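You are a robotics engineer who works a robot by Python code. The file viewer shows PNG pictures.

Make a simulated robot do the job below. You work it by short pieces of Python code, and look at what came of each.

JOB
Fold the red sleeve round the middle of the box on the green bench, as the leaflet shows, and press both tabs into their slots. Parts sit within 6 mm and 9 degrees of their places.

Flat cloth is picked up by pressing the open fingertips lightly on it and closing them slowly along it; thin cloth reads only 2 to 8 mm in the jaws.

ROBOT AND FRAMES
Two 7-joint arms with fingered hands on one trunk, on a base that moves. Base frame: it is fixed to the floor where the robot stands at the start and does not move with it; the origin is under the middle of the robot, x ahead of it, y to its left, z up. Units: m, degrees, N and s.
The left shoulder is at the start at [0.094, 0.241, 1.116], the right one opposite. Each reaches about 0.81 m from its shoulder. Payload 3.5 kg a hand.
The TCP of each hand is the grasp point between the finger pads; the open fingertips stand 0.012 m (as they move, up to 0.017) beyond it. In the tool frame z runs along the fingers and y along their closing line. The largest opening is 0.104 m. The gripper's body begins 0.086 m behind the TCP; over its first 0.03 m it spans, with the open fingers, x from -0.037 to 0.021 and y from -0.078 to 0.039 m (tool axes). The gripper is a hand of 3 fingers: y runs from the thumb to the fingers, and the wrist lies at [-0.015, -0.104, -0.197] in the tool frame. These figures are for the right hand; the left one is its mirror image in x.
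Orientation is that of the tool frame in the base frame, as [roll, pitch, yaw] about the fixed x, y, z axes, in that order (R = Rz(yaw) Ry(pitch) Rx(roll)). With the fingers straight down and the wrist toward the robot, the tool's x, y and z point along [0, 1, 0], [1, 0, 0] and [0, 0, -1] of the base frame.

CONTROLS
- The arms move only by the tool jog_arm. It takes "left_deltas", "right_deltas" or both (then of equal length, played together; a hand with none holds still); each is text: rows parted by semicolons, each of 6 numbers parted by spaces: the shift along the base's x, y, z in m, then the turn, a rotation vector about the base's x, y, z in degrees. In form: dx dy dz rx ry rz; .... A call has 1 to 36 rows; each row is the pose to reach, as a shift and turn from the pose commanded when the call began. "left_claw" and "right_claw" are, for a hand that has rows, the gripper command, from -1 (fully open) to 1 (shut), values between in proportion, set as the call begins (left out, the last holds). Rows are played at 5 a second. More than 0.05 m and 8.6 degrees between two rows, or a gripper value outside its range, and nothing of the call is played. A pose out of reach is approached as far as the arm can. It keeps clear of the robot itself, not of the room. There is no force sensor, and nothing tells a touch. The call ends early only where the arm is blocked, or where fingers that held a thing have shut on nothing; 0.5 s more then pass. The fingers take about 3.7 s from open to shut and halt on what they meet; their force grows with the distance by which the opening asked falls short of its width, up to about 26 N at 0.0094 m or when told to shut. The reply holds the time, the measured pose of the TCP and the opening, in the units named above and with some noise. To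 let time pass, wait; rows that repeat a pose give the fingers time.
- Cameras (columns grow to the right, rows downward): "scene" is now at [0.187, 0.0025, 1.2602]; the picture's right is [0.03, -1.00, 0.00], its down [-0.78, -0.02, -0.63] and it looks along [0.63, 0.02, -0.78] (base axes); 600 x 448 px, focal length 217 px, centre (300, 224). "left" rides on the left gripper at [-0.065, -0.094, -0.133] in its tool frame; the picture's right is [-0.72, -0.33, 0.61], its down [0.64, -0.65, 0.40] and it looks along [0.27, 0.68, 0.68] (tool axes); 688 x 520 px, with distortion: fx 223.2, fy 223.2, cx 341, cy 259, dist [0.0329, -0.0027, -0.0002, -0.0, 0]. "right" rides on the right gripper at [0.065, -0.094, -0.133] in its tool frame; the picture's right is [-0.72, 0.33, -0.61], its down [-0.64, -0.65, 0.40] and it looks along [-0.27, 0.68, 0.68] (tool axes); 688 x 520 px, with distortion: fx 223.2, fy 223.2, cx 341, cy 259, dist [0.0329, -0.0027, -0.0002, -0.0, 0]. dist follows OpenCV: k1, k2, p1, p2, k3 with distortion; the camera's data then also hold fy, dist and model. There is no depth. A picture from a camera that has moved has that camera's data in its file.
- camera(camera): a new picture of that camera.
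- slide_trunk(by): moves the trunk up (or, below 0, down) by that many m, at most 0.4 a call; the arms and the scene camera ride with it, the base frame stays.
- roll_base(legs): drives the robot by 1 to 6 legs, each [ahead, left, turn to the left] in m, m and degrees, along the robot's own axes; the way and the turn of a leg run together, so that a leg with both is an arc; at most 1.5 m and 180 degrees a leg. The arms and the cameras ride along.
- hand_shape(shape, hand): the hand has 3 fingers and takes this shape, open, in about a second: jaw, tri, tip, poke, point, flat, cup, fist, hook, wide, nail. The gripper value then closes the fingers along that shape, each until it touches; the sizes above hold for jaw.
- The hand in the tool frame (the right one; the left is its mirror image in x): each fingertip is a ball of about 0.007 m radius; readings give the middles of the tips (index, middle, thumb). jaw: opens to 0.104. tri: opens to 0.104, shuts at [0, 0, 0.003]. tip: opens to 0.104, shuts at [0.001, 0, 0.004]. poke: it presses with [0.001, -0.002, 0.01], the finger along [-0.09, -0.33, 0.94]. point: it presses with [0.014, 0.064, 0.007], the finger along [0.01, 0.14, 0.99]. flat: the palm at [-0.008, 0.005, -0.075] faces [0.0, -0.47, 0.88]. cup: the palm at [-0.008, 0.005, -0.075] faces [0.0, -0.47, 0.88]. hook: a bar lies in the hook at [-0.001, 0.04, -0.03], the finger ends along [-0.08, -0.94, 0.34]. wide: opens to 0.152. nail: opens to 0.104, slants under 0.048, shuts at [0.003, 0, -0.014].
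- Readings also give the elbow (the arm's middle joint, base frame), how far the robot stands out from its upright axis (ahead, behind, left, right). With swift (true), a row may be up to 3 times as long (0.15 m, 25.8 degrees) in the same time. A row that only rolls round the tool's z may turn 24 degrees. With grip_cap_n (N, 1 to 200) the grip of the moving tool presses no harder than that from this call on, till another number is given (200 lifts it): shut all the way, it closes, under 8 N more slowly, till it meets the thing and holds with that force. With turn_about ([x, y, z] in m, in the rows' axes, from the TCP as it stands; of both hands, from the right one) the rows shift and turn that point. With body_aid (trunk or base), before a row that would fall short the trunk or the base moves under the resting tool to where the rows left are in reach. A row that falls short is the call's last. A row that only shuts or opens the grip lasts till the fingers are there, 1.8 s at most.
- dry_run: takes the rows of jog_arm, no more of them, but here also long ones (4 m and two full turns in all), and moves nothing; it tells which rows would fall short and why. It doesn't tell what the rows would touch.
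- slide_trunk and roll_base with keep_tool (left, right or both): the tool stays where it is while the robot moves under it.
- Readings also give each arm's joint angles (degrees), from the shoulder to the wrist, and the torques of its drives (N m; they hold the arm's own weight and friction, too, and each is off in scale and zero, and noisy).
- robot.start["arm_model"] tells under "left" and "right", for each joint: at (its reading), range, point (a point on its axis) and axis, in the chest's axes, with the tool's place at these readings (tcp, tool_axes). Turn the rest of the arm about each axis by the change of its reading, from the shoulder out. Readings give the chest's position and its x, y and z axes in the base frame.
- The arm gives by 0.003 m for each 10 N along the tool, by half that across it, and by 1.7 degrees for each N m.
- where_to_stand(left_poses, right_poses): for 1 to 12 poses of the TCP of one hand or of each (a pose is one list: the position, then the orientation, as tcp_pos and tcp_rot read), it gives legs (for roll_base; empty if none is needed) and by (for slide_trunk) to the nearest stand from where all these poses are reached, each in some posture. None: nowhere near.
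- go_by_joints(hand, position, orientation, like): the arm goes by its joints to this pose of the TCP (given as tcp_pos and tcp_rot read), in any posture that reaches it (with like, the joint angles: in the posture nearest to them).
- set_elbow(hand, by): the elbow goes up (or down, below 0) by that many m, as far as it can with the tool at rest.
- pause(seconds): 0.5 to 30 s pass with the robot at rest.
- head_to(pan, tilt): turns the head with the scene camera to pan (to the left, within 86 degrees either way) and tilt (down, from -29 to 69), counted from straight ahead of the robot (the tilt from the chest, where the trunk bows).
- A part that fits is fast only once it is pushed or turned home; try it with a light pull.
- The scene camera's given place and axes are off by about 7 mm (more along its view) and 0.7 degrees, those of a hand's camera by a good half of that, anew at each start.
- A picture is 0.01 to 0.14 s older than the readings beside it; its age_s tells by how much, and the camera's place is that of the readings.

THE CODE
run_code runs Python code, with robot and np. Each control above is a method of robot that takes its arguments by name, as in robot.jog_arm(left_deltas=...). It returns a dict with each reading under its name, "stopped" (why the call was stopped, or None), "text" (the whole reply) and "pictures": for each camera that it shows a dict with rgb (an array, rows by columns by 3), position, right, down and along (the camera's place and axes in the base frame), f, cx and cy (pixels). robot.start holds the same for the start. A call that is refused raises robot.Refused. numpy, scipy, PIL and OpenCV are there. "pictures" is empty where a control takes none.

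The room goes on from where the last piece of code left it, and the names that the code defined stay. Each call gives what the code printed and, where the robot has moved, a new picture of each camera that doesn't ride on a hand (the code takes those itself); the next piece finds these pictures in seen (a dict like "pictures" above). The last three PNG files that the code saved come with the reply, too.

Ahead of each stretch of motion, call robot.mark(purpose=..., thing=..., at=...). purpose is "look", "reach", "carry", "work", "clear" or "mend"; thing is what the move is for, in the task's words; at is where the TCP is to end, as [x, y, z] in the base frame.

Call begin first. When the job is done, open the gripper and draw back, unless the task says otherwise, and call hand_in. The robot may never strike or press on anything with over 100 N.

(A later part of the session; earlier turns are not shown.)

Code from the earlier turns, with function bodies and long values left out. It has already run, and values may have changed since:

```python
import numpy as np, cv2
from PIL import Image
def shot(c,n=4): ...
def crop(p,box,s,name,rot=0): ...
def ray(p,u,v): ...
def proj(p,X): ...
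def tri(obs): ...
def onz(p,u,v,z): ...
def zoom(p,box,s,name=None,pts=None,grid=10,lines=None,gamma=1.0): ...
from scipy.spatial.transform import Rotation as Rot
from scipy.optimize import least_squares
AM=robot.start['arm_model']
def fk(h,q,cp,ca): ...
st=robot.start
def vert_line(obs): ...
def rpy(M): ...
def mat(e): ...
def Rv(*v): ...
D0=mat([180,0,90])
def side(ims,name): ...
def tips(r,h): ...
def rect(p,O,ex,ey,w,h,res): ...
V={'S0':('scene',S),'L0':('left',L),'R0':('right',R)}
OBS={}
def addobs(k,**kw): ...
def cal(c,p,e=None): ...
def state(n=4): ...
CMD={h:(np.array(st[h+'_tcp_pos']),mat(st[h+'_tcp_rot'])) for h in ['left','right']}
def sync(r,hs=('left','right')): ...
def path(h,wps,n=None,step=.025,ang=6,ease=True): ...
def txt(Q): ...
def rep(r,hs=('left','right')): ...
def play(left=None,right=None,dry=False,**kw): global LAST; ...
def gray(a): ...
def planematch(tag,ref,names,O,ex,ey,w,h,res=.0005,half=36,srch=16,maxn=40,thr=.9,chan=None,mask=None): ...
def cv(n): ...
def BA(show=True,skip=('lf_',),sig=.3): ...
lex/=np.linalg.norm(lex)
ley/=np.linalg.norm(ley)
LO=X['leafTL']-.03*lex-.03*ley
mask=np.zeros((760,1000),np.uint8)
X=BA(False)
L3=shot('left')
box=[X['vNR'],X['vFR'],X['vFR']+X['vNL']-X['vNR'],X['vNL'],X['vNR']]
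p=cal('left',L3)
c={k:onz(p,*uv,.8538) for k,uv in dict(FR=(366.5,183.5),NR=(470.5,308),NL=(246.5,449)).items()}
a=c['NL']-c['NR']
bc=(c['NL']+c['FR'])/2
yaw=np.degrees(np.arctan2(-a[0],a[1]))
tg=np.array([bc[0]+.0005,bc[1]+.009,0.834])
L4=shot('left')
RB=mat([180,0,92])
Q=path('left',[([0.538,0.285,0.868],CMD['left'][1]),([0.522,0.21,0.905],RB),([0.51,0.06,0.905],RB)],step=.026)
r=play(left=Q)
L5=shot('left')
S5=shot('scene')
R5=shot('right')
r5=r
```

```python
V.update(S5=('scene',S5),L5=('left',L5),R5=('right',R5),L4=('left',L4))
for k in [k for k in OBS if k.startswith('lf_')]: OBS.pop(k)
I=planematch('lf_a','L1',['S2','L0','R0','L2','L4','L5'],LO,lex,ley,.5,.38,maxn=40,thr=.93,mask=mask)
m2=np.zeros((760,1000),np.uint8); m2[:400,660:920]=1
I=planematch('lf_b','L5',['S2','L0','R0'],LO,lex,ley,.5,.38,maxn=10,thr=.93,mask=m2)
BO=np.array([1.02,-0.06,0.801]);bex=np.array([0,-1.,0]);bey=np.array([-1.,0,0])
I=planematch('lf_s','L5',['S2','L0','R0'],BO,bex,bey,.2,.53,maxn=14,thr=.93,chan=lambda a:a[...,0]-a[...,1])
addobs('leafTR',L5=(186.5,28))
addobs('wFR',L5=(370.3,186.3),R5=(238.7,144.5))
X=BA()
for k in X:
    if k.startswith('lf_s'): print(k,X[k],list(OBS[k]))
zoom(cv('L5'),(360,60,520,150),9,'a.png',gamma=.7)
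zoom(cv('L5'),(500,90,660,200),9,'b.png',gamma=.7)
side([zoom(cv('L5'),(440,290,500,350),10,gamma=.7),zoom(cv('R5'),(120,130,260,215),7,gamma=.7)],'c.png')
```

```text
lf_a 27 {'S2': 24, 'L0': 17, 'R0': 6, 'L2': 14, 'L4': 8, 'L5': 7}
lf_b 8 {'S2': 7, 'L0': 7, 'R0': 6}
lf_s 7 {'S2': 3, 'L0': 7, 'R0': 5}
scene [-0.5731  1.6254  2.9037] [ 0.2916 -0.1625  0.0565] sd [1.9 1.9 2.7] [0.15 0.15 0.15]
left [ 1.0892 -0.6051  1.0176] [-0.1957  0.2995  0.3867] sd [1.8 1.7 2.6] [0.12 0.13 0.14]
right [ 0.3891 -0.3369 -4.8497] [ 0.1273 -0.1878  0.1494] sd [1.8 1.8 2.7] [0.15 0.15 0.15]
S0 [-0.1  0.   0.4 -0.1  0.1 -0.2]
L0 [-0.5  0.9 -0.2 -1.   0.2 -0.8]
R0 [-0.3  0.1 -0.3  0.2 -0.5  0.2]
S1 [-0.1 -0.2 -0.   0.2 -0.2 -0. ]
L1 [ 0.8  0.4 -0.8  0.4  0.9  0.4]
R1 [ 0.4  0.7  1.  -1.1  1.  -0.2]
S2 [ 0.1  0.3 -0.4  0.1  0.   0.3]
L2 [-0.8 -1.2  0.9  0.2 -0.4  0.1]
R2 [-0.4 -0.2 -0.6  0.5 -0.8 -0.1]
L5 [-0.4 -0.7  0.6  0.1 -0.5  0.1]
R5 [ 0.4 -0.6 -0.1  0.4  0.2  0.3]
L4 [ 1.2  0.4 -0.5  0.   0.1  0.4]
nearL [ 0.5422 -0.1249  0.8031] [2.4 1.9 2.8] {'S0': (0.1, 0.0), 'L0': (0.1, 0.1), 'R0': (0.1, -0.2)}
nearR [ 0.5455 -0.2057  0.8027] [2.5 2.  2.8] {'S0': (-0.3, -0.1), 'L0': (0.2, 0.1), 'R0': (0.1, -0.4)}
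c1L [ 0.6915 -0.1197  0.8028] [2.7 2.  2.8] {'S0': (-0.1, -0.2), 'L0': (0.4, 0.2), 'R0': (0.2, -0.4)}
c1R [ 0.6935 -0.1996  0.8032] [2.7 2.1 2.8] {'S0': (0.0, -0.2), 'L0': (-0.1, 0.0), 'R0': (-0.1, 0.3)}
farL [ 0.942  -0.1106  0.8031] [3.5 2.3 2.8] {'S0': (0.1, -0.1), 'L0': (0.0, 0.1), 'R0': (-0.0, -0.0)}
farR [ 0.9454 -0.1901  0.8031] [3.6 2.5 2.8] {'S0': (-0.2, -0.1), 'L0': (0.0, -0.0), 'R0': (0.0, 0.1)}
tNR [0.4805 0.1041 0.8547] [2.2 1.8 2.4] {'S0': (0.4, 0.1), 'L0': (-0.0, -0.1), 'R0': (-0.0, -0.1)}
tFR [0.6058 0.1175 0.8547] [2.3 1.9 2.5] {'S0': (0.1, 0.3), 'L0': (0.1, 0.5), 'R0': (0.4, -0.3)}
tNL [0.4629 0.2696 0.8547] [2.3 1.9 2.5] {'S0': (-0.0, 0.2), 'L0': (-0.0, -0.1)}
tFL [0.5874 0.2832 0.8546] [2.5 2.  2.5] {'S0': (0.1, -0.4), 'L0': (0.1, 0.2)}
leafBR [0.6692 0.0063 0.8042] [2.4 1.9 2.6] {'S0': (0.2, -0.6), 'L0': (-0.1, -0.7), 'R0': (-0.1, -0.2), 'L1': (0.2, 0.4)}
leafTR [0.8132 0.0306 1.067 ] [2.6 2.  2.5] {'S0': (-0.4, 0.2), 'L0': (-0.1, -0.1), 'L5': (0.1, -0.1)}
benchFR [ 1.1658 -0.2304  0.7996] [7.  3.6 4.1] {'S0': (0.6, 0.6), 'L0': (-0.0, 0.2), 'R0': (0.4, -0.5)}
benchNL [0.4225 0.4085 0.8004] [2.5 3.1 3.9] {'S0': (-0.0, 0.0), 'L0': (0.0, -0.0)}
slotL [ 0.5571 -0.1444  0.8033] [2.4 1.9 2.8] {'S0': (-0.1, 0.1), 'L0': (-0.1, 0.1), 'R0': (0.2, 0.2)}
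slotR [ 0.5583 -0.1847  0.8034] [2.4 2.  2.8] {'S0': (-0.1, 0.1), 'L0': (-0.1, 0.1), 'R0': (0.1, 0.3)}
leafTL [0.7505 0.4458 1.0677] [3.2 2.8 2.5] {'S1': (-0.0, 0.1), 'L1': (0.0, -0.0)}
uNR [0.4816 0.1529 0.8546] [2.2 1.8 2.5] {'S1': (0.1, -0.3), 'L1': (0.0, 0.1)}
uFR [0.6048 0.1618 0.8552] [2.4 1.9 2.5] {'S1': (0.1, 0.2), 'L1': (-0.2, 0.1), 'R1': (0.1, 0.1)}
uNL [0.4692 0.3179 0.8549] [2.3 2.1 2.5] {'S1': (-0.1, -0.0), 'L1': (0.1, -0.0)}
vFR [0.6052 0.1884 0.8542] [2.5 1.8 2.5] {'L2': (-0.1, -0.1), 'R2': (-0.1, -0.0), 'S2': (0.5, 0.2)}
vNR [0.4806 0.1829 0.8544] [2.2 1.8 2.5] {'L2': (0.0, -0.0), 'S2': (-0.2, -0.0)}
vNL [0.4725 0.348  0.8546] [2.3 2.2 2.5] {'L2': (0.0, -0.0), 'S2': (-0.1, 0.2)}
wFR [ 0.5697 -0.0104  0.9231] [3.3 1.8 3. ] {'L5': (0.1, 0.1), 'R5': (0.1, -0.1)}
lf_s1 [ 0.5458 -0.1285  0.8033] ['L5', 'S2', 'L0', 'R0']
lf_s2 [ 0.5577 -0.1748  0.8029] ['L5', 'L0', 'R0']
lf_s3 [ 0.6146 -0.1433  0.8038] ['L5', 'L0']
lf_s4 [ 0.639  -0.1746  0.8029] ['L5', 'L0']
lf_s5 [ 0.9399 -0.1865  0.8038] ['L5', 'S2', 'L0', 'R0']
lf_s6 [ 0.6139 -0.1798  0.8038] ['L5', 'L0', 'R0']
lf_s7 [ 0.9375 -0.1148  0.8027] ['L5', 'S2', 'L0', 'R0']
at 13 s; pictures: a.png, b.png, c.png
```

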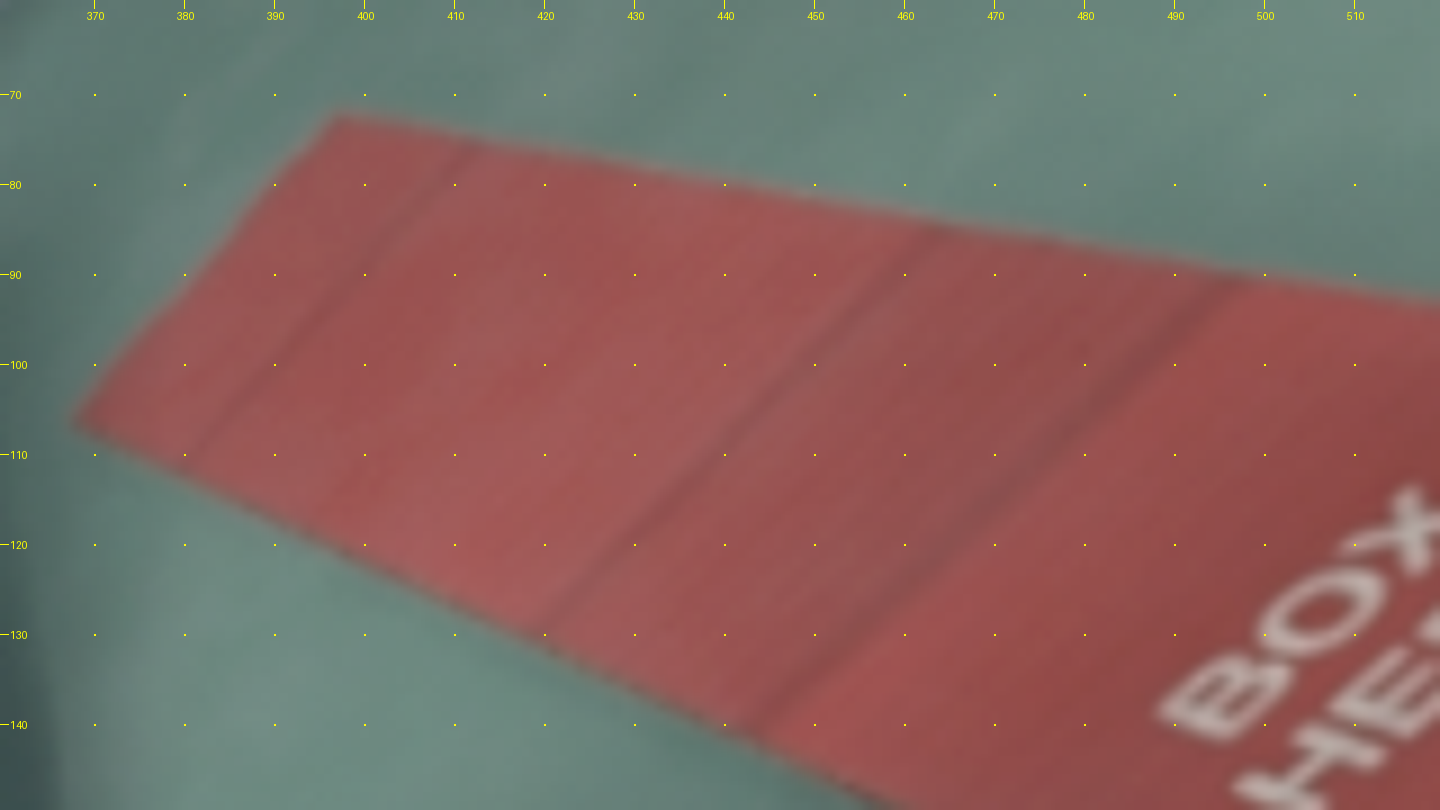

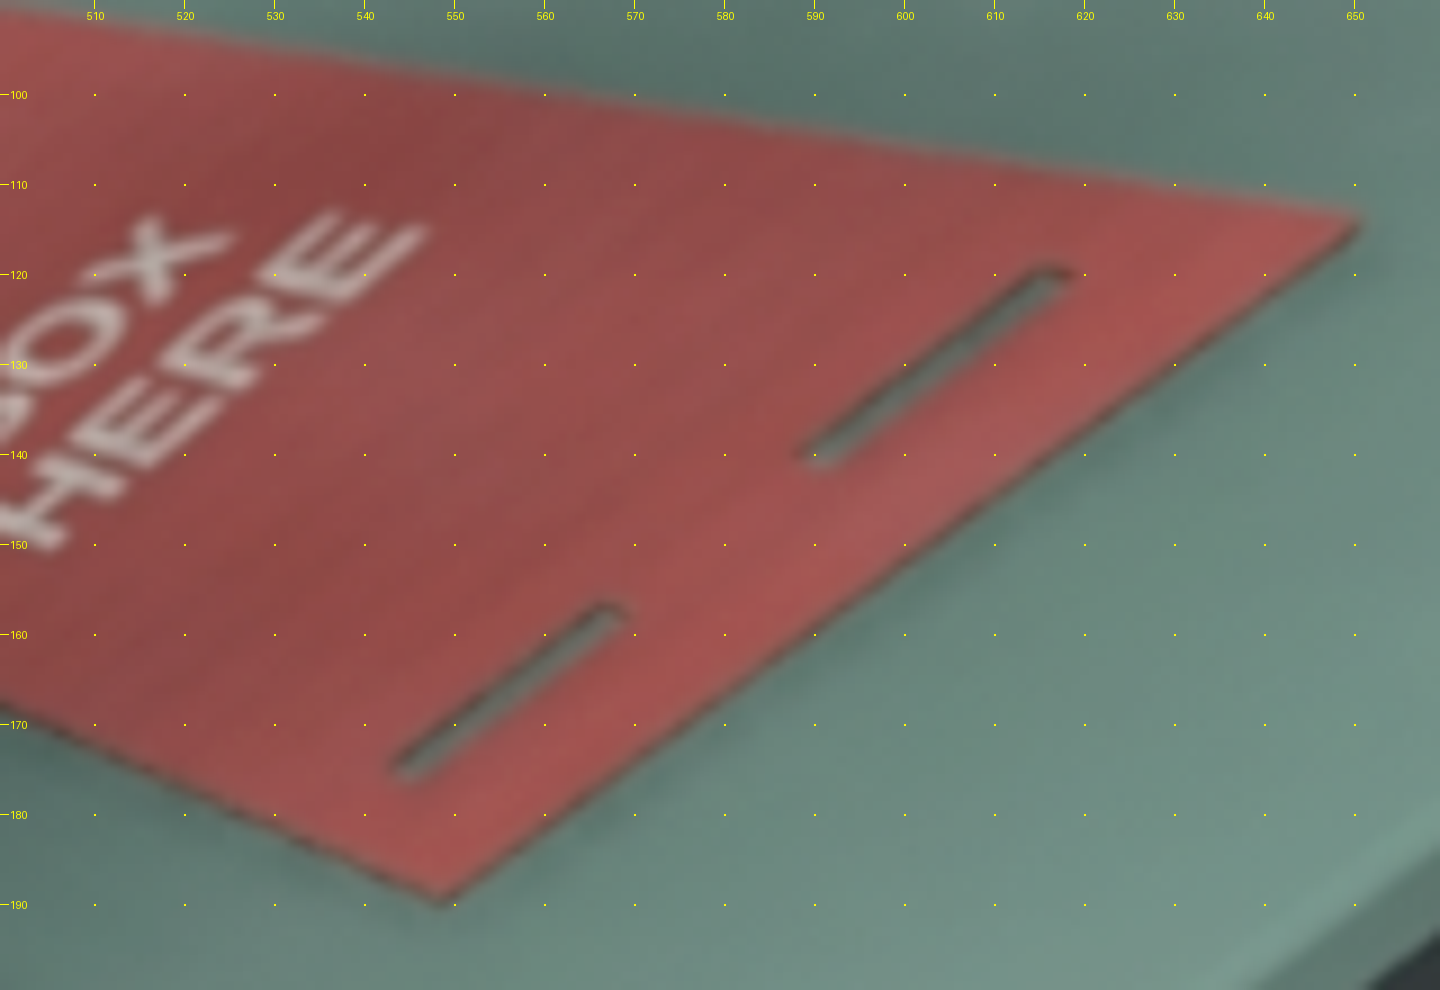

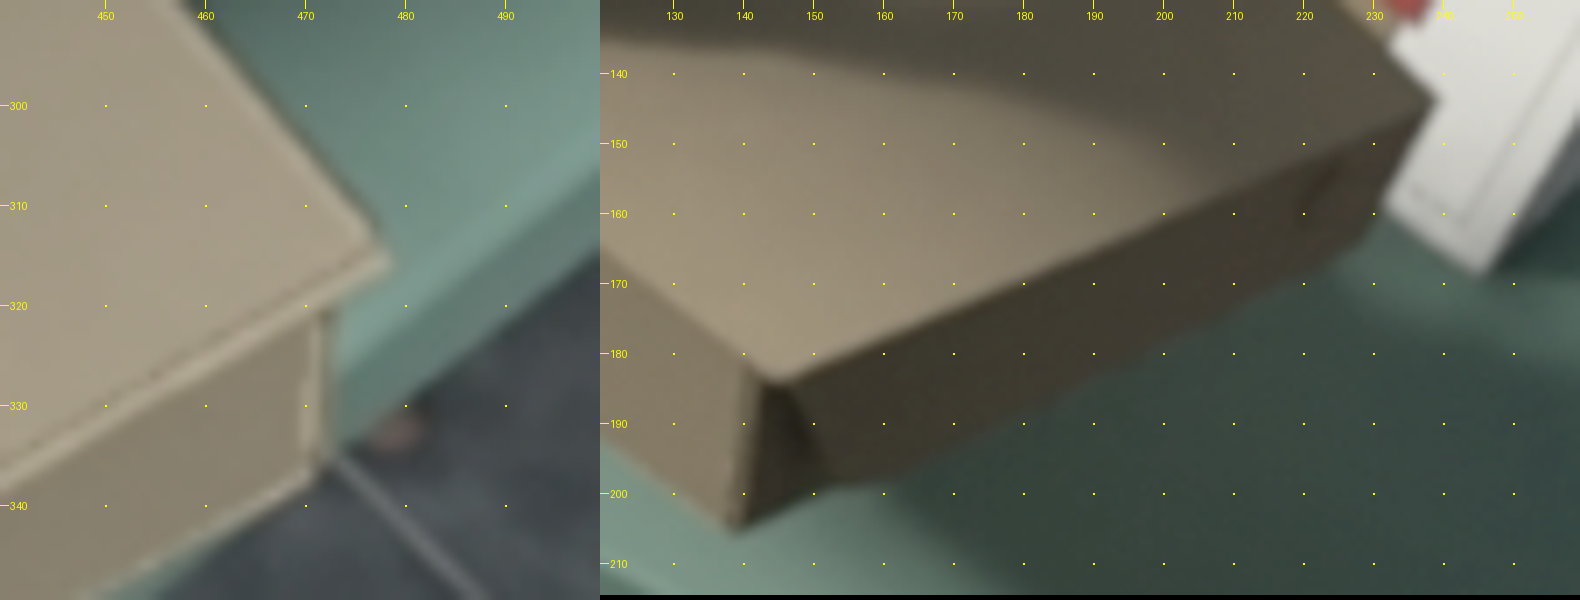

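```python
addobs('wNR',L5=(478.8,315.5),R5=(144.8,184.5))
addobs('nearL',L5=(548.5,189.5));addobs('nearR',L5=(651.5,113.3));addobs('slotL',L5=(556,166.3));addobs('slotR',L5=(603,130));addobs('c1L',L5=(442,141));addobs('c1R',L5=(497,89.5))
X=BA(False); zs=X['slotL'][2]; print(zs,X['wNR'],X['wFR'])
p=cv('L5')
sl={k:onz(p,*uv,zs) for k,uv in dict(nL=(548.5,189.5),nR=(651.5,113.3),sL=(556,166.3),sR=(603,130),sLa=(542.3,174.8),sLb=(545.8,176.8),sLc=(569.7,157.8),c1L=(442,141),c1R=(497,89.5),c2L=(418.5,130),c2R=(464.5,84.3),c3L=(379.5,111.5),c3R=(412.5,75),fL=(367,106),fR=(397,72)).items()}
o=(sl['c1L']+sl['c1R'])/2; d=(sl['fL']+sl['fR']-sl['nL']-sl['nR']); d/=np.linalg.norm(d); e=np.cross([0,0,1],d)
print(o,np.degrees(np.arctan2(d[1],d[0])))
for k,v in sl.items(): print(k,v,((v-o)@d*1000).round(1),((v-o)@e*1000).round(1))
zt=(X['wNR'][2]+X['wFR'][2])/2
for dz in (0,-.002,-.004):
    NL=onz(p,241,456.5,zt+dz); a=NL-X['wNR']; print(NL,np.linalg.norm(a),np.degrees(np.arctan2(-a[0],a[1])),(NL+X['wFR'])/2)
b=X['wFR']-X['wNR'];print(np.linalg.norm(b),np.degrees(np.arctan2(b[1],b[0])))
print(tri([(p,472.5,336),(cv('R5'),139,205.8)]))
Image.fromarray(rect(cv('L2'),LO+.28*lex+.19*ley,lex,ley,.16,.15,.0002)).save('a.png')
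```

```text
0.8038128301773275 [ 0.4481 -0.0092  0.9253] [ 0.5689 -0.0104  0.9237]
[ 0.6931 -0.1596  0.8038] 2.114666127919302
nL [ 0.5418 -0.1247  0.8038] -150.0 40.4
nR [ 0.545  -0.2051  0.8038] -149.7 -40.1
sL [ 0.5566 -0.1447  0.8038] -135.9 19.9
sR [ 0.5584 -0.1846  0.8038] -135.5 -20.1
sLa [ 0.5578 -0.1336  0.8038] -134.3 30.9
sLb [ 0.5539 -0.1333  0.8038] -138.2 31.4
sLc [ 0.5554 -0.1553  0.8038] -137.5 9.4
c1L [ 0.6922 -0.1198  0.8038] 0.5 39.8
c1R [ 0.6941 -0.1993  0.8038] -0.5 -39.8
c2L [ 0.7489 -0.1179  0.8038] 57.3 39.6
c2R [ 0.7508 -0.1968  0.8038] 56.3 -39.4
c3L [ 0.8829 -0.1133  0.8038] 191.3 39.2
c3R [ 0.8855 -0.1919  0.8038] 191.1 -39.4
fL [ 0.9403 -0.1105  0.8038] 248.8 40.0
fR [ 0.9423 -0.19    0.8038] 247.9 -39.6
[0.4509 0.1605 0.9245] 0.1697254754016805 -0.958976102900107 [0.5099 0.075  0.9241]
[0.4515 0.1635 0.9225] 0.1727887806378206 -1.1369692278240362 [0.5102 0.0765 0.9231]
[0.4521 0.1666 0.9205] 0.17587572255521386 -1.308799867648524 [0.5105 0.0781 0.9221]
0.12084540334001473 -0.5889262783902863
(array([0.4539, 0.0014, 0.8756]), [array([-0.1, -0.7]), array([-0.5,  0. ])])
at 13 s; pictures: a.png
```

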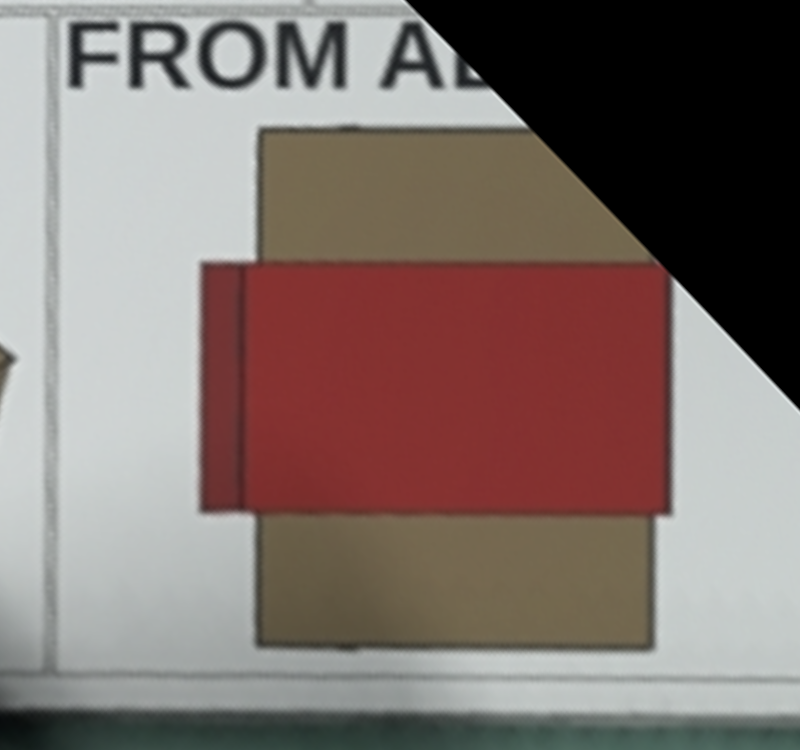

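```python
BW,BLn=.1255,.1658
BC={'NR':(-1,-1),'FR':(1,-1),'FL':(1,1),'NL':(-1,1)}
def boxpt(x,k,dz=0): 
    return x[:3]+Rot.from_rotvec(x[3:6]).apply([BC[k][0]*BW/2,BC[k][1]*BLn/2,dz])
def fitbox(obs,x0,flat=None):
    def res(x):
        r=[proj(p,boxpt(x,k))-uv for p,k,uv in obs]
        if flat is not None: r.append(np.r_[(x[2]-flat)*1e3,x[3:5]*300])
        return np.concatenate(r)
    s=least_squares(res,x0,x_scale=.01); print('box',s.x[:3],np.degrees(s.x[3:]),s.fun.round(1)); return s.x
def boxlines(x): return [[boxpt(x,k) for k in ['NR','FR','FL','NL','NR']]]
xb=fitbox([(cv('L5'),'NR',(478.8,315.5)),(cv('L5'),'FR',(370.3,186.3)),(cv('L5'),'NL',(241,456.5)),(cv('R5'),'NR',(144.8,184.5)),(cv('R5'),'FR',(238.7,144.5))],np.r_[.51,.07,.92,0,0,0])
xb4=fitbox([(cv('L4'),'NR',(476.3,315.5)),(cv('L4'),'FR',(368,184.3)),(cv('L4'),'NL',(243.5,454))],np.r_[.54,.3,.85,0,0,0])
side([zoom(cv('S5'),(215,180,335,255),8,lines=boxlines(xb),gamma=.7),zoom(cv('L5'),(225,430,275,475),10,lines=boxlines(xb))],'a.png')
```

```text
box [0.5118 0.0733 0.9236] [ 0.7528  2.0478 -0.5786] [-0.4  0.1 -0.2  0.2  0.1  0.5 -0.1  0.2  1.6  0.7]
box [0.5484 0.3068 0.855 ] [ 0.5561 -0.0038 -2.0666] [-0.  0.  0.  0. -0.  0.]
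at 13 s; pictures: a.png
```

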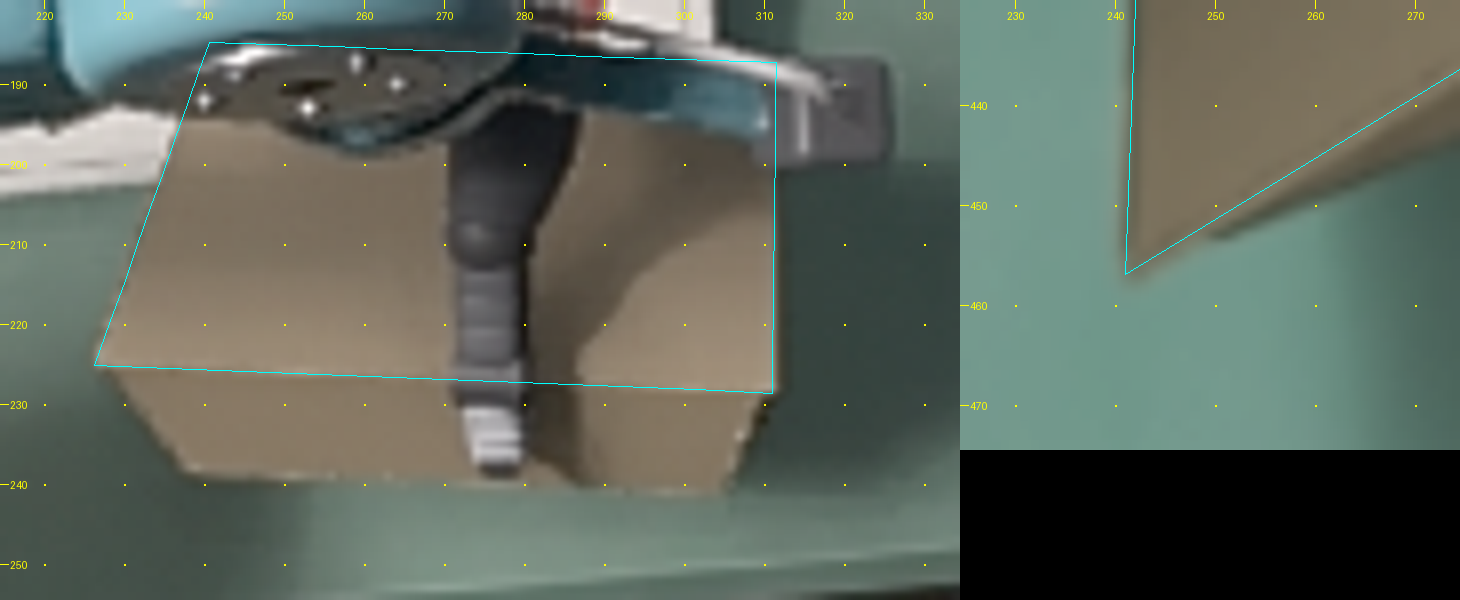

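```python
def jac(h,q,cp,ca):
    p,M,_=fk(h,q,cp,ca); J=np.zeros((6,7))
    for i in range(7):
        qq=np.array(q,float); qq[i]+=.05; p2,M2,_=fk(h,qq,cp,ca)
        J[:3,i]=(p2-p)/np.radians(.05); J[3:,i]=Rot.from_matrix(M2@np.linalg.inv(M)).as_rotvec()/np.radians(.05)
    return p,M,J
def track(h,q,poses,cp,ca,it=4):
    q=np.array(q,float); lo,hi=np.array(AM[h]['range']).T; out=[]
    for P_,M_ in poses:
        for k in range(it):
            p,M,J=jac(h,q,cp,ca); e=np.r_[P_-p,Rot.from_matrix(M_@np.linalg.inv(M)).as_rotvec()]
            dq=J.T@np.linalg.solve(J@J.T+1e-5*np.eye(6),e)
            bad=((q>=hi)&(dq>0))|((q<=lo)&(dq<0))
            if bad.any():
                J[:,bad]=0; dq=J.T@np.linalg.solve(J@J.T+1e-5*np.eye(6),e)
            q=np.clip(q+np.degrees(np.clip(dq,-.2,.2)),lo,hi)
        p,M,pp=fk(h,q,cp,ca); out.append((q.copy(),np.linalg.norm(P_-p),pp))
    return out
def lin(wps,n=10):
    o=[]
    for (a,A),(b,B) in zip(wps[:-1],wps[1:]):
        w=Rot.from_matrix(B@A.T).as_rotvec()
        o+=[(np.array(a)+(np.array(b)-a)*t,Rot.from_rotvec(w*t).as_matrix()@A) for t in np.arange(1,n+1)/n]
    return o
cp,ca=st['chest position'],st['chest axes']
o=track('left',st['left_joint angles'],lin([(np.array(st['left_tcp_pos']),D0),([0.5393,0.1955,0.885],mat([180,0,96.5])),([0.538,0.2395,0.836],mat([180,0,94.4])),([.5436,.293,.835],mat([180,0,90.8])),([.51,.06,.905],mat([180,0,92]))]),cp,ca)
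for i in (9,19,29,39): print(o[i][0].round(1),o[i][2][3])
def chest(x,y,hd,dz=0):
    Z=Rv(0,0,hd); return Z@np.array([0.0758,0,1.121+dz])+[x,y,0],(Z@np.array(ca).T).T,Z
for b in [(0.2,-0.08,-25),(0.2,-0.14,-20),(0.22,-0.2,-15)]:
    c_,a_,Z=chest(*b); p0=Z@np.array([.512,.06,.905])+[b[0],b[1],0]
    wps=[(p0,Z@mat([180,0,92])),([.622,-.176,.9],mat([180,0,95])),([.622,-.176,.837],mat([180,0,95])),([.7,-.165,.9],mat([180,0,92])),([.925,-.15,.81],Rv(0,12,0)@mat([180,0,92])),([.83,-.155,.98],Rv(0,5,0)@mat([180,0,92])),([.67,-.16,1.02],Rv(0,-10,0)@mat([180,0,92])),([.56,-.165,.96],Rv(0,-10,0)@mat([180,0,92])),([.55,-.165,.87],Rv(0,0,0)@mat([180,0,92]))]
    o=track('left',r5['left_joint angles'],lin(wps),c_,a_); print(b,'S',o[0][2][1])
    for i in range(9,len(o),10): print('  ',wps[i//10+1][0],o[i][0].round(0),round(o[i][1],4),'elb',o[i][2][3].round(3),'wr',o[i][2][5].round(3))
```

```text
[ 73.9  45.6 -62.9 119.   40.6 -91.9  68.3] [0.302  0.4374 1.0196]
[ 67.   53.9 -64.  117.8  38.  -79.1  64. ] [0.2634 0.4683 1.0125]
[ 65.9  62.4 -62.5 114.7  44.3 -68.4  54.1] [0.2324 0.4953 1.031 ]
[  78.9   23.   -67.9  116.5   37.2 -105.2   76.7] [0.3628 0.3333 1.0133]
(0.2, -0.08, -25) S [0.3881 0.0977 1.1169]
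   [0.622, -0.176, 0.9] [ 101.   22.  -93.  130.   61. -115.  133.] 0.0 elb [0.687 0.051 1.109] wr [ 0.517 -0.17   1.097]
   [0.622, -0.176, 0.837] [  95.   21. -101.  128.   51. -110.  135.] 0.0 elb [0.684 0.05  1.074] wr [ 0.517 -0.17   1.034]
   [0.7, -0.165, 0.9] [ 104.   32.  -96.  123.   56. -102.  116.] 0.0 elb [0.691 0.108 1.123] wr [ 0.595 -0.154  1.097]
   [0.925, -0.15, 0.81] [ 94.  25. -95.  56.  66. -67.  65.] 0.0 elb [0.687 0.072 1.077] wr [ 0.863 -0.139  1.025]
   [0.83, -0.155, 0.98] [113.  36. -92.  95.  67. -91.  85.] 0.0 elb [0.686 0.129 1.164] wr [ 0.743 -0.144  1.186]
   [0.67, -0.16, 1.02] [ 120.   28.  -89.  130.   69. -115.  121.] 0.0 elb [0.678 0.09  1.203] wr [ 0.533 -0.149  1.196]
   [0.56, -0.165, 0.96] [ 122.    7.  -97.  140.   81. -115.  156.] 0.0 elb [ 0.651 -0.014  1.218] wr [ 0.423 -0.154  1.136]
   [0.55, -0.165, 0.87] [ 111.    9. -108.  138.   69. -106.  156.] 0.0 elb [ 0.668 -0.01   1.157] wr [ 0.445 -0.154  1.067]
(0.2, -0.14, -20) S [0.3719 0.0534 1.1169]
   [0.622, -0.176, 0.9] [  99.   27.  -92.  137.   58. -115.  129.] 0.0 elb [0.674 0.061 1.101] wr [ 0.517 -0.17   1.097]
   [0.622, -0.176, 0.837] [  93.   27. -101.  134.   46. -110.  130.] 0.0 elb [0.67  0.061 1.066] wr [ 0.517 -0.17   1.034]
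   [0.7, -0.165, 0.9] [ 102.   37.  -95.  128.   53. -101.  111.] 0.0 elb [0.668 0.116 1.116] wr [ 0.595 -0.154  1.097]
   [0.925, -0.15, 0.81] [ 94.  26. -94.  58.  66. -66.  60.] 0.0 elb [0.672 0.059 1.075] wr [ 0.863 -0.139  1.025]
   [0.83, -0.155, 0.98] [111.  39. -90.  98.  67. -90.  80.] 0.0 elb [0.664 0.123 1.159] wr [ 0.743 -0.144  1.186]
   [0.67, -0.16, 1.02] [ 119.   34.  -87.  136.   68. -113.  117.] 0.0 elb [0.66  0.1   1.196] wr [ 0.533 -0.149  1.196]
   [0.56, -0.165, 0.96] [ 122.   10.  -96.  144.   78. -115.  152.] 0.02 elb [ 0.648 -0.021  1.216] wr [ 0.427 -0.174  1.138]
   [0.55, -0.165, 0.87] [ 121.    9. -116.  144.   68.  -95.  158.] 0.0094 elb [ 0.651 -0.027  1.203] wr [ 0.448 -0.163  1.065]
(0.22, -0.2, -15) S [0.3744 0.0076 1.1169]
   [0.622, -0.176, 0.9] [  98.   30.  -92.  144.   56. -115.  127.] 0.0061 elb [0.672 0.06  1.097] wr [ 0.521 -0.175  1.097]
   [0.622, -0.176, 0.837] [  92.   31. -103.  142.   42. -111.  129.] 0.0 elb [0.667 0.064 1.062] wr [ 0.517 -0.17   1.034]
   [0.7, -0.165, 0.9] [102.  42. -95. 135.  52. -99. 109.] 0.0 elb [0.656 0.119 1.115] wr [ 0.595 -0.154  1.097]
   [0.925, -0.15, 0.81] [ 94.  30. -95.  66.  65. -66.  60.] 0.0 elb [0.671 0.057 1.077] wr [ 0.863 -0.139  1.025]
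   [0.83, -0.155, 0.98] [112.  42. -90. 104.  67. -88.  78.] 0.0 elb [0.653 0.12  1.158] wr [ 0.743 -0.144  1.186]
   [0.67, -0.16, 1.02] [ 120.   39.  -86.  144.   69. -111.  115.] 0.0 elb [0.649 0.106 1.198] wr [ 0.533 -0.149  1.196]
   [0.56, -0.165, 0.96] [ 126.    8.  -97.  144.   79. -110.  150.] 0.0625 elb [ 0.646 -0.05   1.239] wr [ 0.441 -0.216  1.144]
   [0.55, -0.165, 0.87] [ 149.  -15. -133.  144.   69.  -59.  172.] 0.0497 elb [ 0.551 -0.14   1.314] wr [ 0.465 -0.2    1.054]
at 13 s; pictures: none, as the robot has not moved
```

```python
robot.mark(purpose='carry',thing='box',at=[0.622,-0.176,0.837])
r=robot.roll_base(legs=[[0.113,-0.232,0]]); LAST=r; sync(r); rep(r)
L6=shot('left');S6=shot('scene');R6=shot('right'); r6=r
V.update(S6=('scene',S6),L6=('left',L6),R6=('right',R6))
slv=[[sl[k] for k in ['nL','nR','fR','fL','nL']],[sl['c1L'],sl['c1R']]]
zoom(cv('L6'),(0,0,688,520),2,'a.png',lines=slv,grid=50,gamma=.7)
zoom(cv('R6'),(0,0,688,520),2,'b.png',lines=slv,grid=50,gamma=.7)
zoom(cv('S6'),(150,100,400,330),5,'c.png',lines=slv,grid=20,gamma=.7)
```

```text
t 14.6 stopped None base [0.1135, -0.2356, -0.0] chest [0.1872, -0.235, 1.1208]
left [0.6213, -0.1745, 0.9059] [-180.0, -0.1, 91.9] w 0.1266 err mm [0. 0. 0.]
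  q [86.4, 25.0, -76.2, 116.5, 42.7, -100.5, 83.0] tau [11.65, -0.39, 7.92, 1.58, -0.76, 0.18, -0.01] elbow [0.4815, 0.1093, 1.0499] tips [[-0.0059, 0.0704, -0.005], [0.0113, 0.068, -0.0021], [0.0004, -0.067, -0.0039]]
right [0.5406, -0.4159, 0.9919] [-180.0, 0.0, 89.9] w 0.1036 err mm [0. 0. 0.]
  q [80.1, 45.0, -46.5, 141.8, 61.0, -115.1, 74.5] tau [9.64, 0.66, 4.35, -0.7, -0.52, 0.25, 0.03] elbow [0.424, -0.6718, 1.0496] tips [[0.006, 0.0582, 0.0028], [-0.0113, 0.0587, 0.0042], [-0.0001, -0.0586, 0.0014]]
at 15 s; pictures: scene, a.png, b.png, c.png
```

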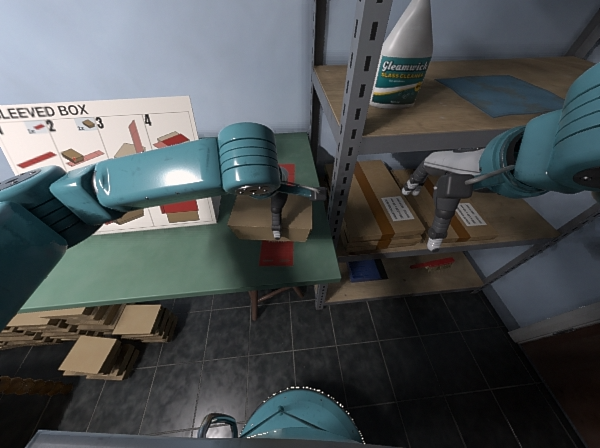

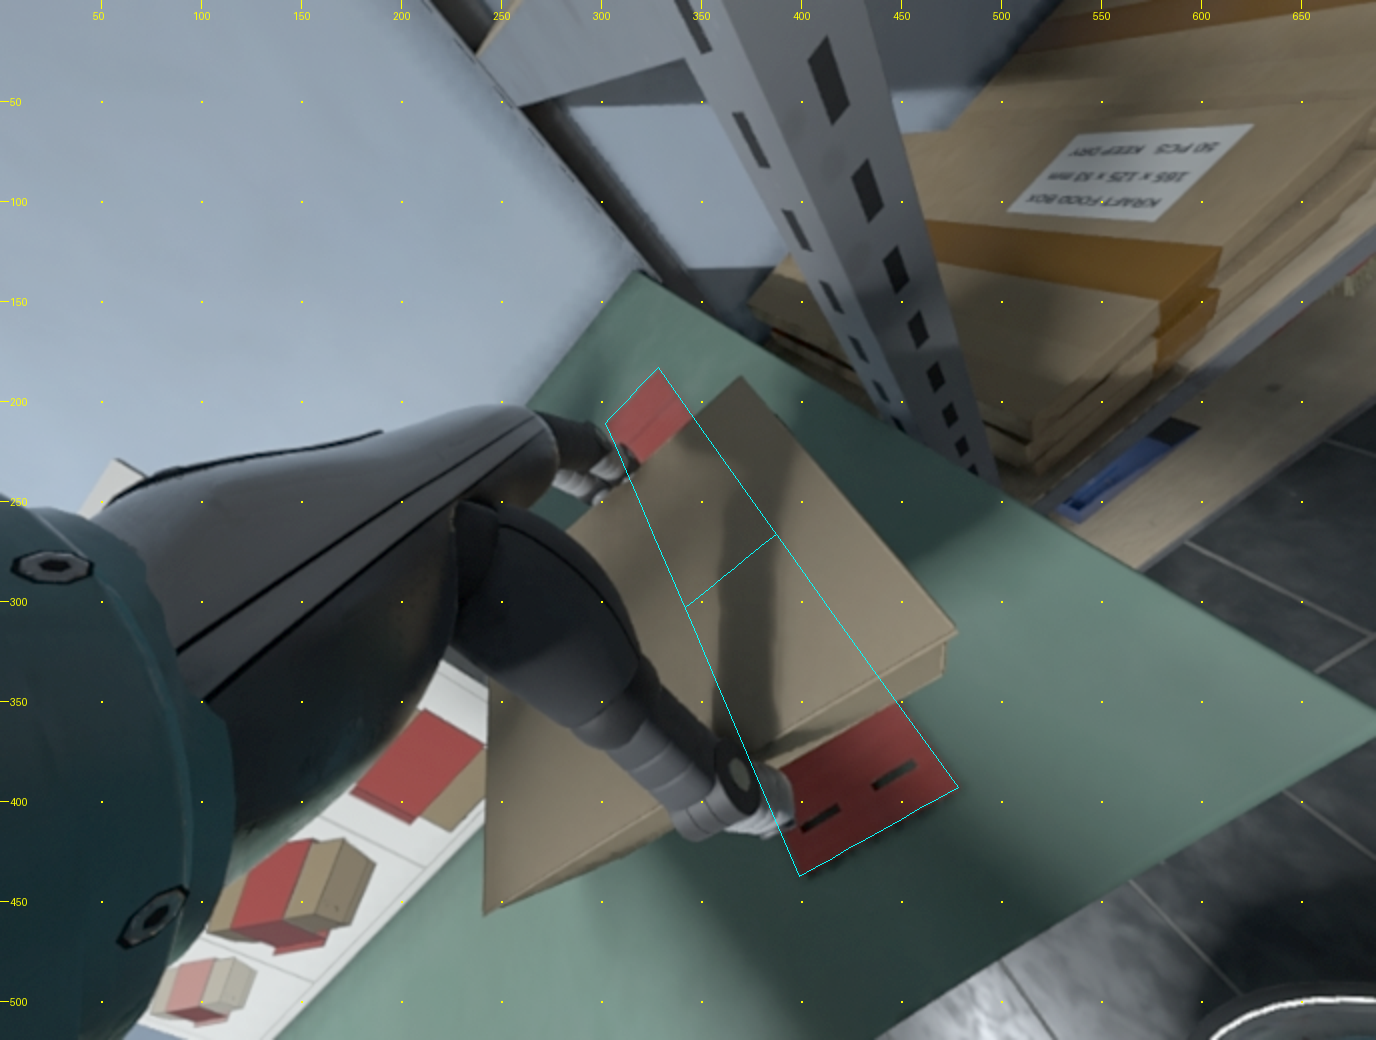

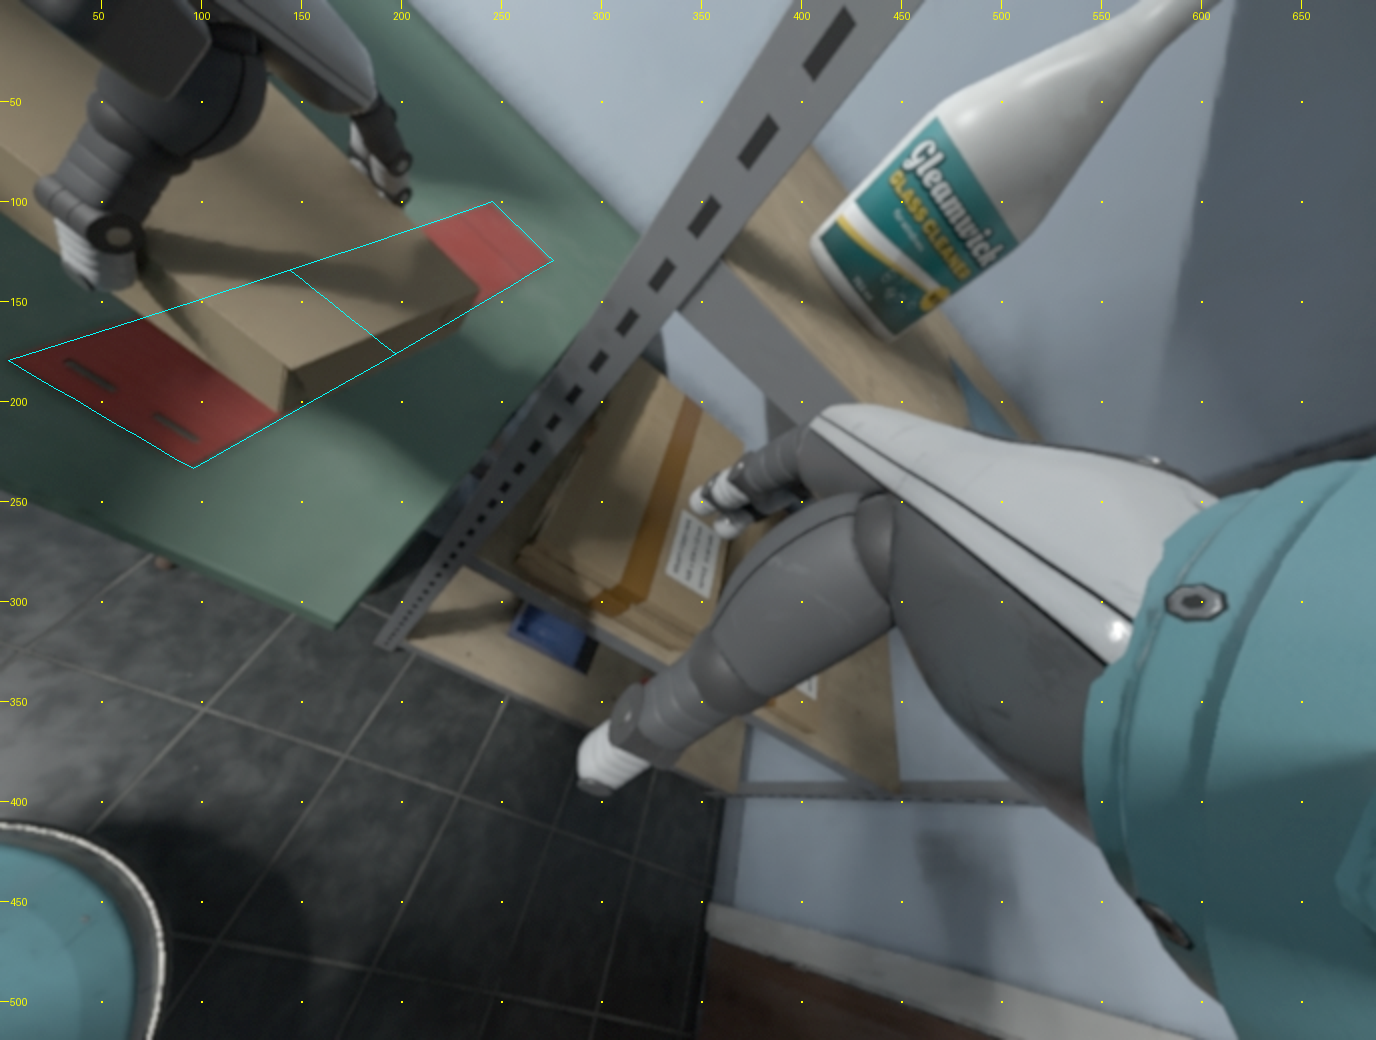

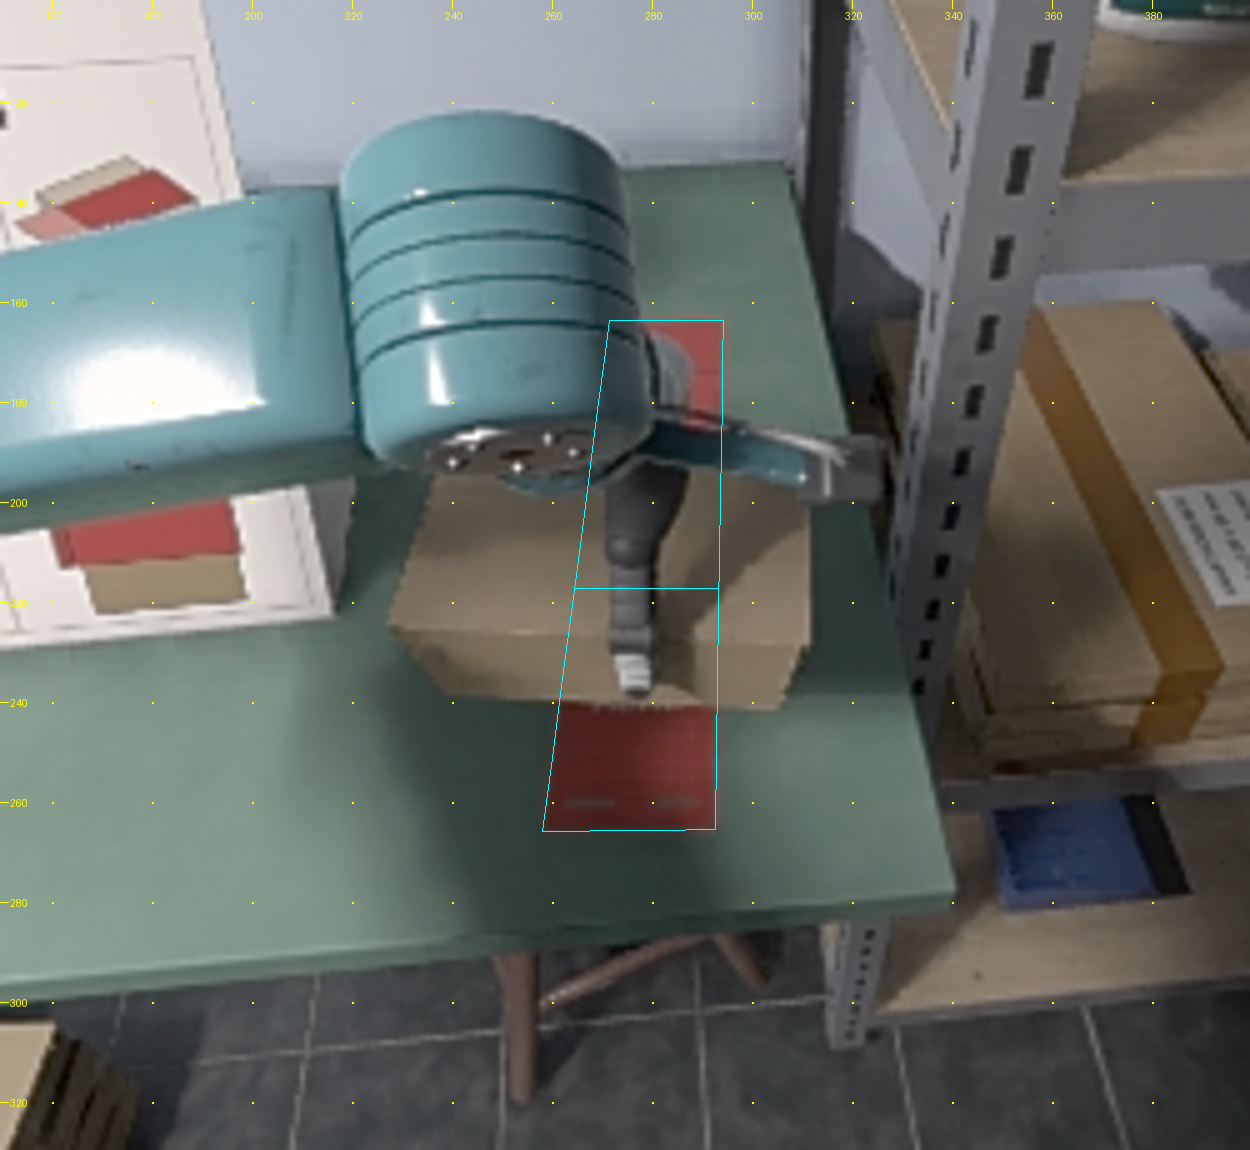

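```python
def gradedge(p,A,B,n=25,w=3.,t0=.1,t1=.9,chan=None):
    img=p['rgb'].astype(np.float32)
    if chan is not None: img=chan(img)[...,None]
    out=[]
    for t in np.linspace(t0,t1,n):
        X_=A+(B-A)*t; u=proj(p,X_); d=proj(p,X_+(B-A)*.01)-u; d/=np.linalg.norm(d); nn=np.array([-d[1],d[0]])
        s=np.arange(-w-1,w+1.01,.1); k=np.array([-1,0,1.])
        m=(u+s[:,None,None]*nn+k[None,:,None]*d).astype(np.float32)
        if m.min()<1 or m[...,0].max()>img.shape[1]-2 or m[...,1].max()>img.shape[0]-2: continue
        pr=cv2.remap(img,m[...,0],m[...,1],cv2.INTER_CUBIC).reshape(len(s),3,-1).mean(1)
        g=np.linalg.norm(pr[20:]-pr[:-20],axis=1); i=g.argmax()
        if 0<i<len(g)-1: out.append((t,u+nn*s[i+10],nn,g[i]))
    return out
RG=lambda a:a[...,0]-a[...,1]
def corner(p,C,A,B,chan=RG,ta=(.05,.9),tb=(.05,.9)):
    ls=[]
    for E,t in ((A,ta),(B,tb)):
        e=gradedge(p,C,E,t0=t[0],t1=t[1],chan=chan); D=np.array([ray(p,*q[1])[1] for q in e]); ls.append(np.linalg.svd(D)[2][2])
    d=np.cross(*ls); d*=np.sign(d@p['along']); return tuple(proj(p,p['position']+d/np.linalg.norm(d)))
def blob(p,C,w=.017,h=.006):
    O=C+np.array([h,w,0]); a=rect(p,O,bex,bey,2*w,2*h,.0002).astype(float); g=RG(a)/(a.sum(-1)); g=np.median(g)-g; g=np.clip(g-g.max()*.35,0,None)
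    v,u=np.indices(g.shape); return tuple(proj(p,O+(g*u).sum()/g.sum()*.0002*bex+(g*v).sum()/g.sum()*.0002*bey))
for k in ['nearL','nearR','slotL','slotR','farL','farR','wNR','wFR']: OBS.pop(k)
for n in ['S0','L0','R0','L5','L6','R6','S6']:
    p=cv(n)
    addobs('nearL',**{n:corner(p,sl['nL'],sl['nR'],sl['nL']+d*(.02 if n=='L6' else .05))})
    addobs('nearR',**{n:corner(p,sl['nR'],sl['nL'],sl['nR']+d*.05)})
    if n!='S6':
        addobs('farR',**{n:corner(p,sl['fR'],sl['fL'],sl['fR']-d*.07)})
        addobs('farL',**{n:corner(p,sl['fL'],sl['fR'],sl['fL']-d*(.03 if n=='L6' else .07))})
    addobs('slotL',**{n:blob(p,sl['sL'])});addobs('slotR',**{n:blob(p,sl['sR'])})
m3=np.zeros((760,1000),np.uint8); m3[:330]=1
I=planematch('lf_c','S6',['S2','L1'],LO,lex,ley,.5,.38,maxn=12,thr=.93,mask=m3)
m4=np.zeros((760,1000),np.uint8); m4[420:660,100:800]=1
I=planematch('lf_d','L6',['S0','L0','L4','L2'],LO,lex,ley,.5,.38,maxn=14,thr=.96,mask=m4)
X=BA(skip=('lf_','t','u','v'))
BW,BLn=.125,.165
xb=fitbox([(cv('L6'),'NR',(478.8,315.5)),(cv('L6'),'FR',(370.3,186.3)),(cv('L6'),'NL',(241,457.5)),(cv('R6'),'NR',(144.8,184.5)),(cv('R6'),'FR',(239.7,144.5))],np.r_[.62,-.16,.92,0,0,0])
side([zoom(cv('L6'),(350,170,400,220),10,lines=boxlines(xb)),zoom(cv('L6'),(450,290,500,340),10,lines=boxlines(xb)),zoom(cv('L6'),(225,425,275,475),10,lines=boxlines(xb))],'a.png')
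```

```text
lf_c 10 {'S2': 10, 'L1': 8}
lf_d 8 {'S0': 6, 'L0': 7, 'L4': 4, 'L2': 3}
scene [-0.6845  0.8589  2.7017] [ 0.2396 -0.2298  0.037 ] sd [1.8 1.9 2.7] [0.13 0.1  0.09]
left [ 0.1847 -0.3167  1.7511] [-0.1887  0.299   0.3901] sd [1.7 1.7 2.5] [0.08 0.09 0.08]
right [ 0.7827  0.8428 -3.8432] [ 0.3398 -0.2611  0.1893] sd [1.8 1.7 2.6] [0.11 0.12 0.11]
S0 [-0.1 -0.1  0.6 -0.1  0.2 -0.3]
L0 [-0.4  0.7 -0.4 -1.4  0.2 -1. ]
R0 [-1.  -0.7 -0.1 -0.  -1.   0.5]
S1 [-0.1 -0.2 -0.1  0.2 -0.2  0.1]
L1 [ 0.9  0.3 -0.7  0.3  0.9  0.4]
R1 [ 0.4  0.6  0.9 -1.   0.9 -0.2]
S2 [ 0.   0.1 -0.1  0.1  0.1  0.3]
L2 [-0.8 -1.2  1.   0.3 -0.3  0.1]
R2 [-0.4 -0.3 -0.6  0.6 -0.7 -0. ]
L5 [-0.3 -1.   0.5 -0.4 -0.4  0.4]
L4 [ 1.3  0.5 -0.8  0.   0.4  0. ]
S6 [ 0.2  0.2 -0.4 -0.1 -0.2 -0. ]
L6 [-0.5  0.5  0.5  0.8 -0.4  0.2]
R6 [ 1.1  0.4 -0.2  0.6  0.6 -0.1]
c1L [ 0.6926 -0.1187  0.803 ] [2.3 1.8 2.4] {'S0': (-0.2, -0.4), 'L0': (0.2, -0.0), 'R0': (0.4, -0.7), 'L5': (0.3, 0.4)}
c1R [ 0.6944 -0.1984  0.8033] [2.3 1.8 2.4] {'S0': (-0.1, -0.4), 'L0': (-0.3, 0.0), 'R0': (0.1, 0.1), 'L5': (0.4, 0.1)}
leafBR [0.6699 0.0073 0.8039] [2.3 1.8 2.4] {'S0': (0.2, -0.6), 'L0': (-0.0, -0.7), 'R0': (-0.1, -0.2), 'L1': (0.2, 0.5)}
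leafTR [0.8142 0.0315 1.0669] [2.5 1.8 2.3] {'S0': (-0.4, 0.2), 'L0': (-0.1, -0.1), 'L5': (0.1, -0.1)}
benchFR [ 1.1642 -0.2283  0.8005] [6.1 2.9 3.6] {'S0': (0.5, 0.5), 'L0': (-0.0, 0.3), 'R0': (0.4, -0.5)}
benchNL [0.4231 0.4102 0.7996] [2.3 2.8 3.6] {'S0': (0.1, -0.0), 'L0': (-0.0, 0.0)}
leafTL [0.7517 0.4476 1.0677] [2.9 2.5 2.4] {'S1': (-0.0, 0.0), 'L1': (0.0, -0.0)}
nearL [ 0.5425 -0.124   0.8033] [2.2 1.7 2.3] {'S0': (-0.3, -0.0), 'L0': (-0.0, -0.0), 'R0': (0.0, -0.1), 'L5': (-0.0, -0.1), 'L6': (0.1, -0.1), 'R6': (-0.1, 0.1), 'S6': (0.0, 0.0)}
nearR [ 0.5455 -0.2044  0.8033] [2.2 1.7 2.3] {'S0': (-0.3, 0.2), 'L0': (-0.1, 0.1), 'R0': (-0.1, -0.0), 'L5': (0.0, -0.2), 'L6': (-0.1, 0.3), 'R6': (0.3, 0.2), 'S6': (0.1, -0.0)}
farR [ 0.9442 -0.1892  0.8032] [2.6 1.9 2.4] {'S0': (0.0, 0.1), 'L0': (-0.0, 0.0), 'R0': (0.0, 0.2), 'L5': (-0.0, 0.1), 'L6': (-0.1, -0.1), 'R6': (0.0, -0.1)}
farL [ 0.9422 -0.1088  0.8029] [2.6 1.9 2.4] {'S0': (0.1, -0.0), 'L0': (0.3, -0.1), 'R0': (-0.1, 0.1), 'L5': (0.0, 0.1), 'L6': (-0.2, -0.0), 'R6': (0.2, -0.2)}
slotL [ 0.5573 -0.1433  0.8033] [2.2 1.7 2.3] {'S0': (-0.0, -0.1), 'L0': (0.0, -0.1), 'R0': (0.1, 0.0), 'L5': (-0.2, 0.1), 'L6': (7.6, -0.4), 'R6': (-0.3, -0.2), 'S6': (-0.0, 0.1)}
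slotR [ 0.559  -0.1835  0.8028] [2.2 1.7 2.3] {'S0': (0.4, -0.1), 'L0': (0.2, -0.1), 'R0': (0.0, 0.0), 'L5': (-0.0, 0.1), 'L6': (-0.8, 0.4), 'R6': (0.3, 0.1), 'S6': (0.1, 0.1)}
box [ 0.6242 -0.161   0.9236] [ 1.2568  1.6358 -0.5894] [ 0.2  0.6 -0.2  0.6 -0.  -0.1  0.7 -0.5  0.9 -0.2]
at 15 s; pictures: a.png
```

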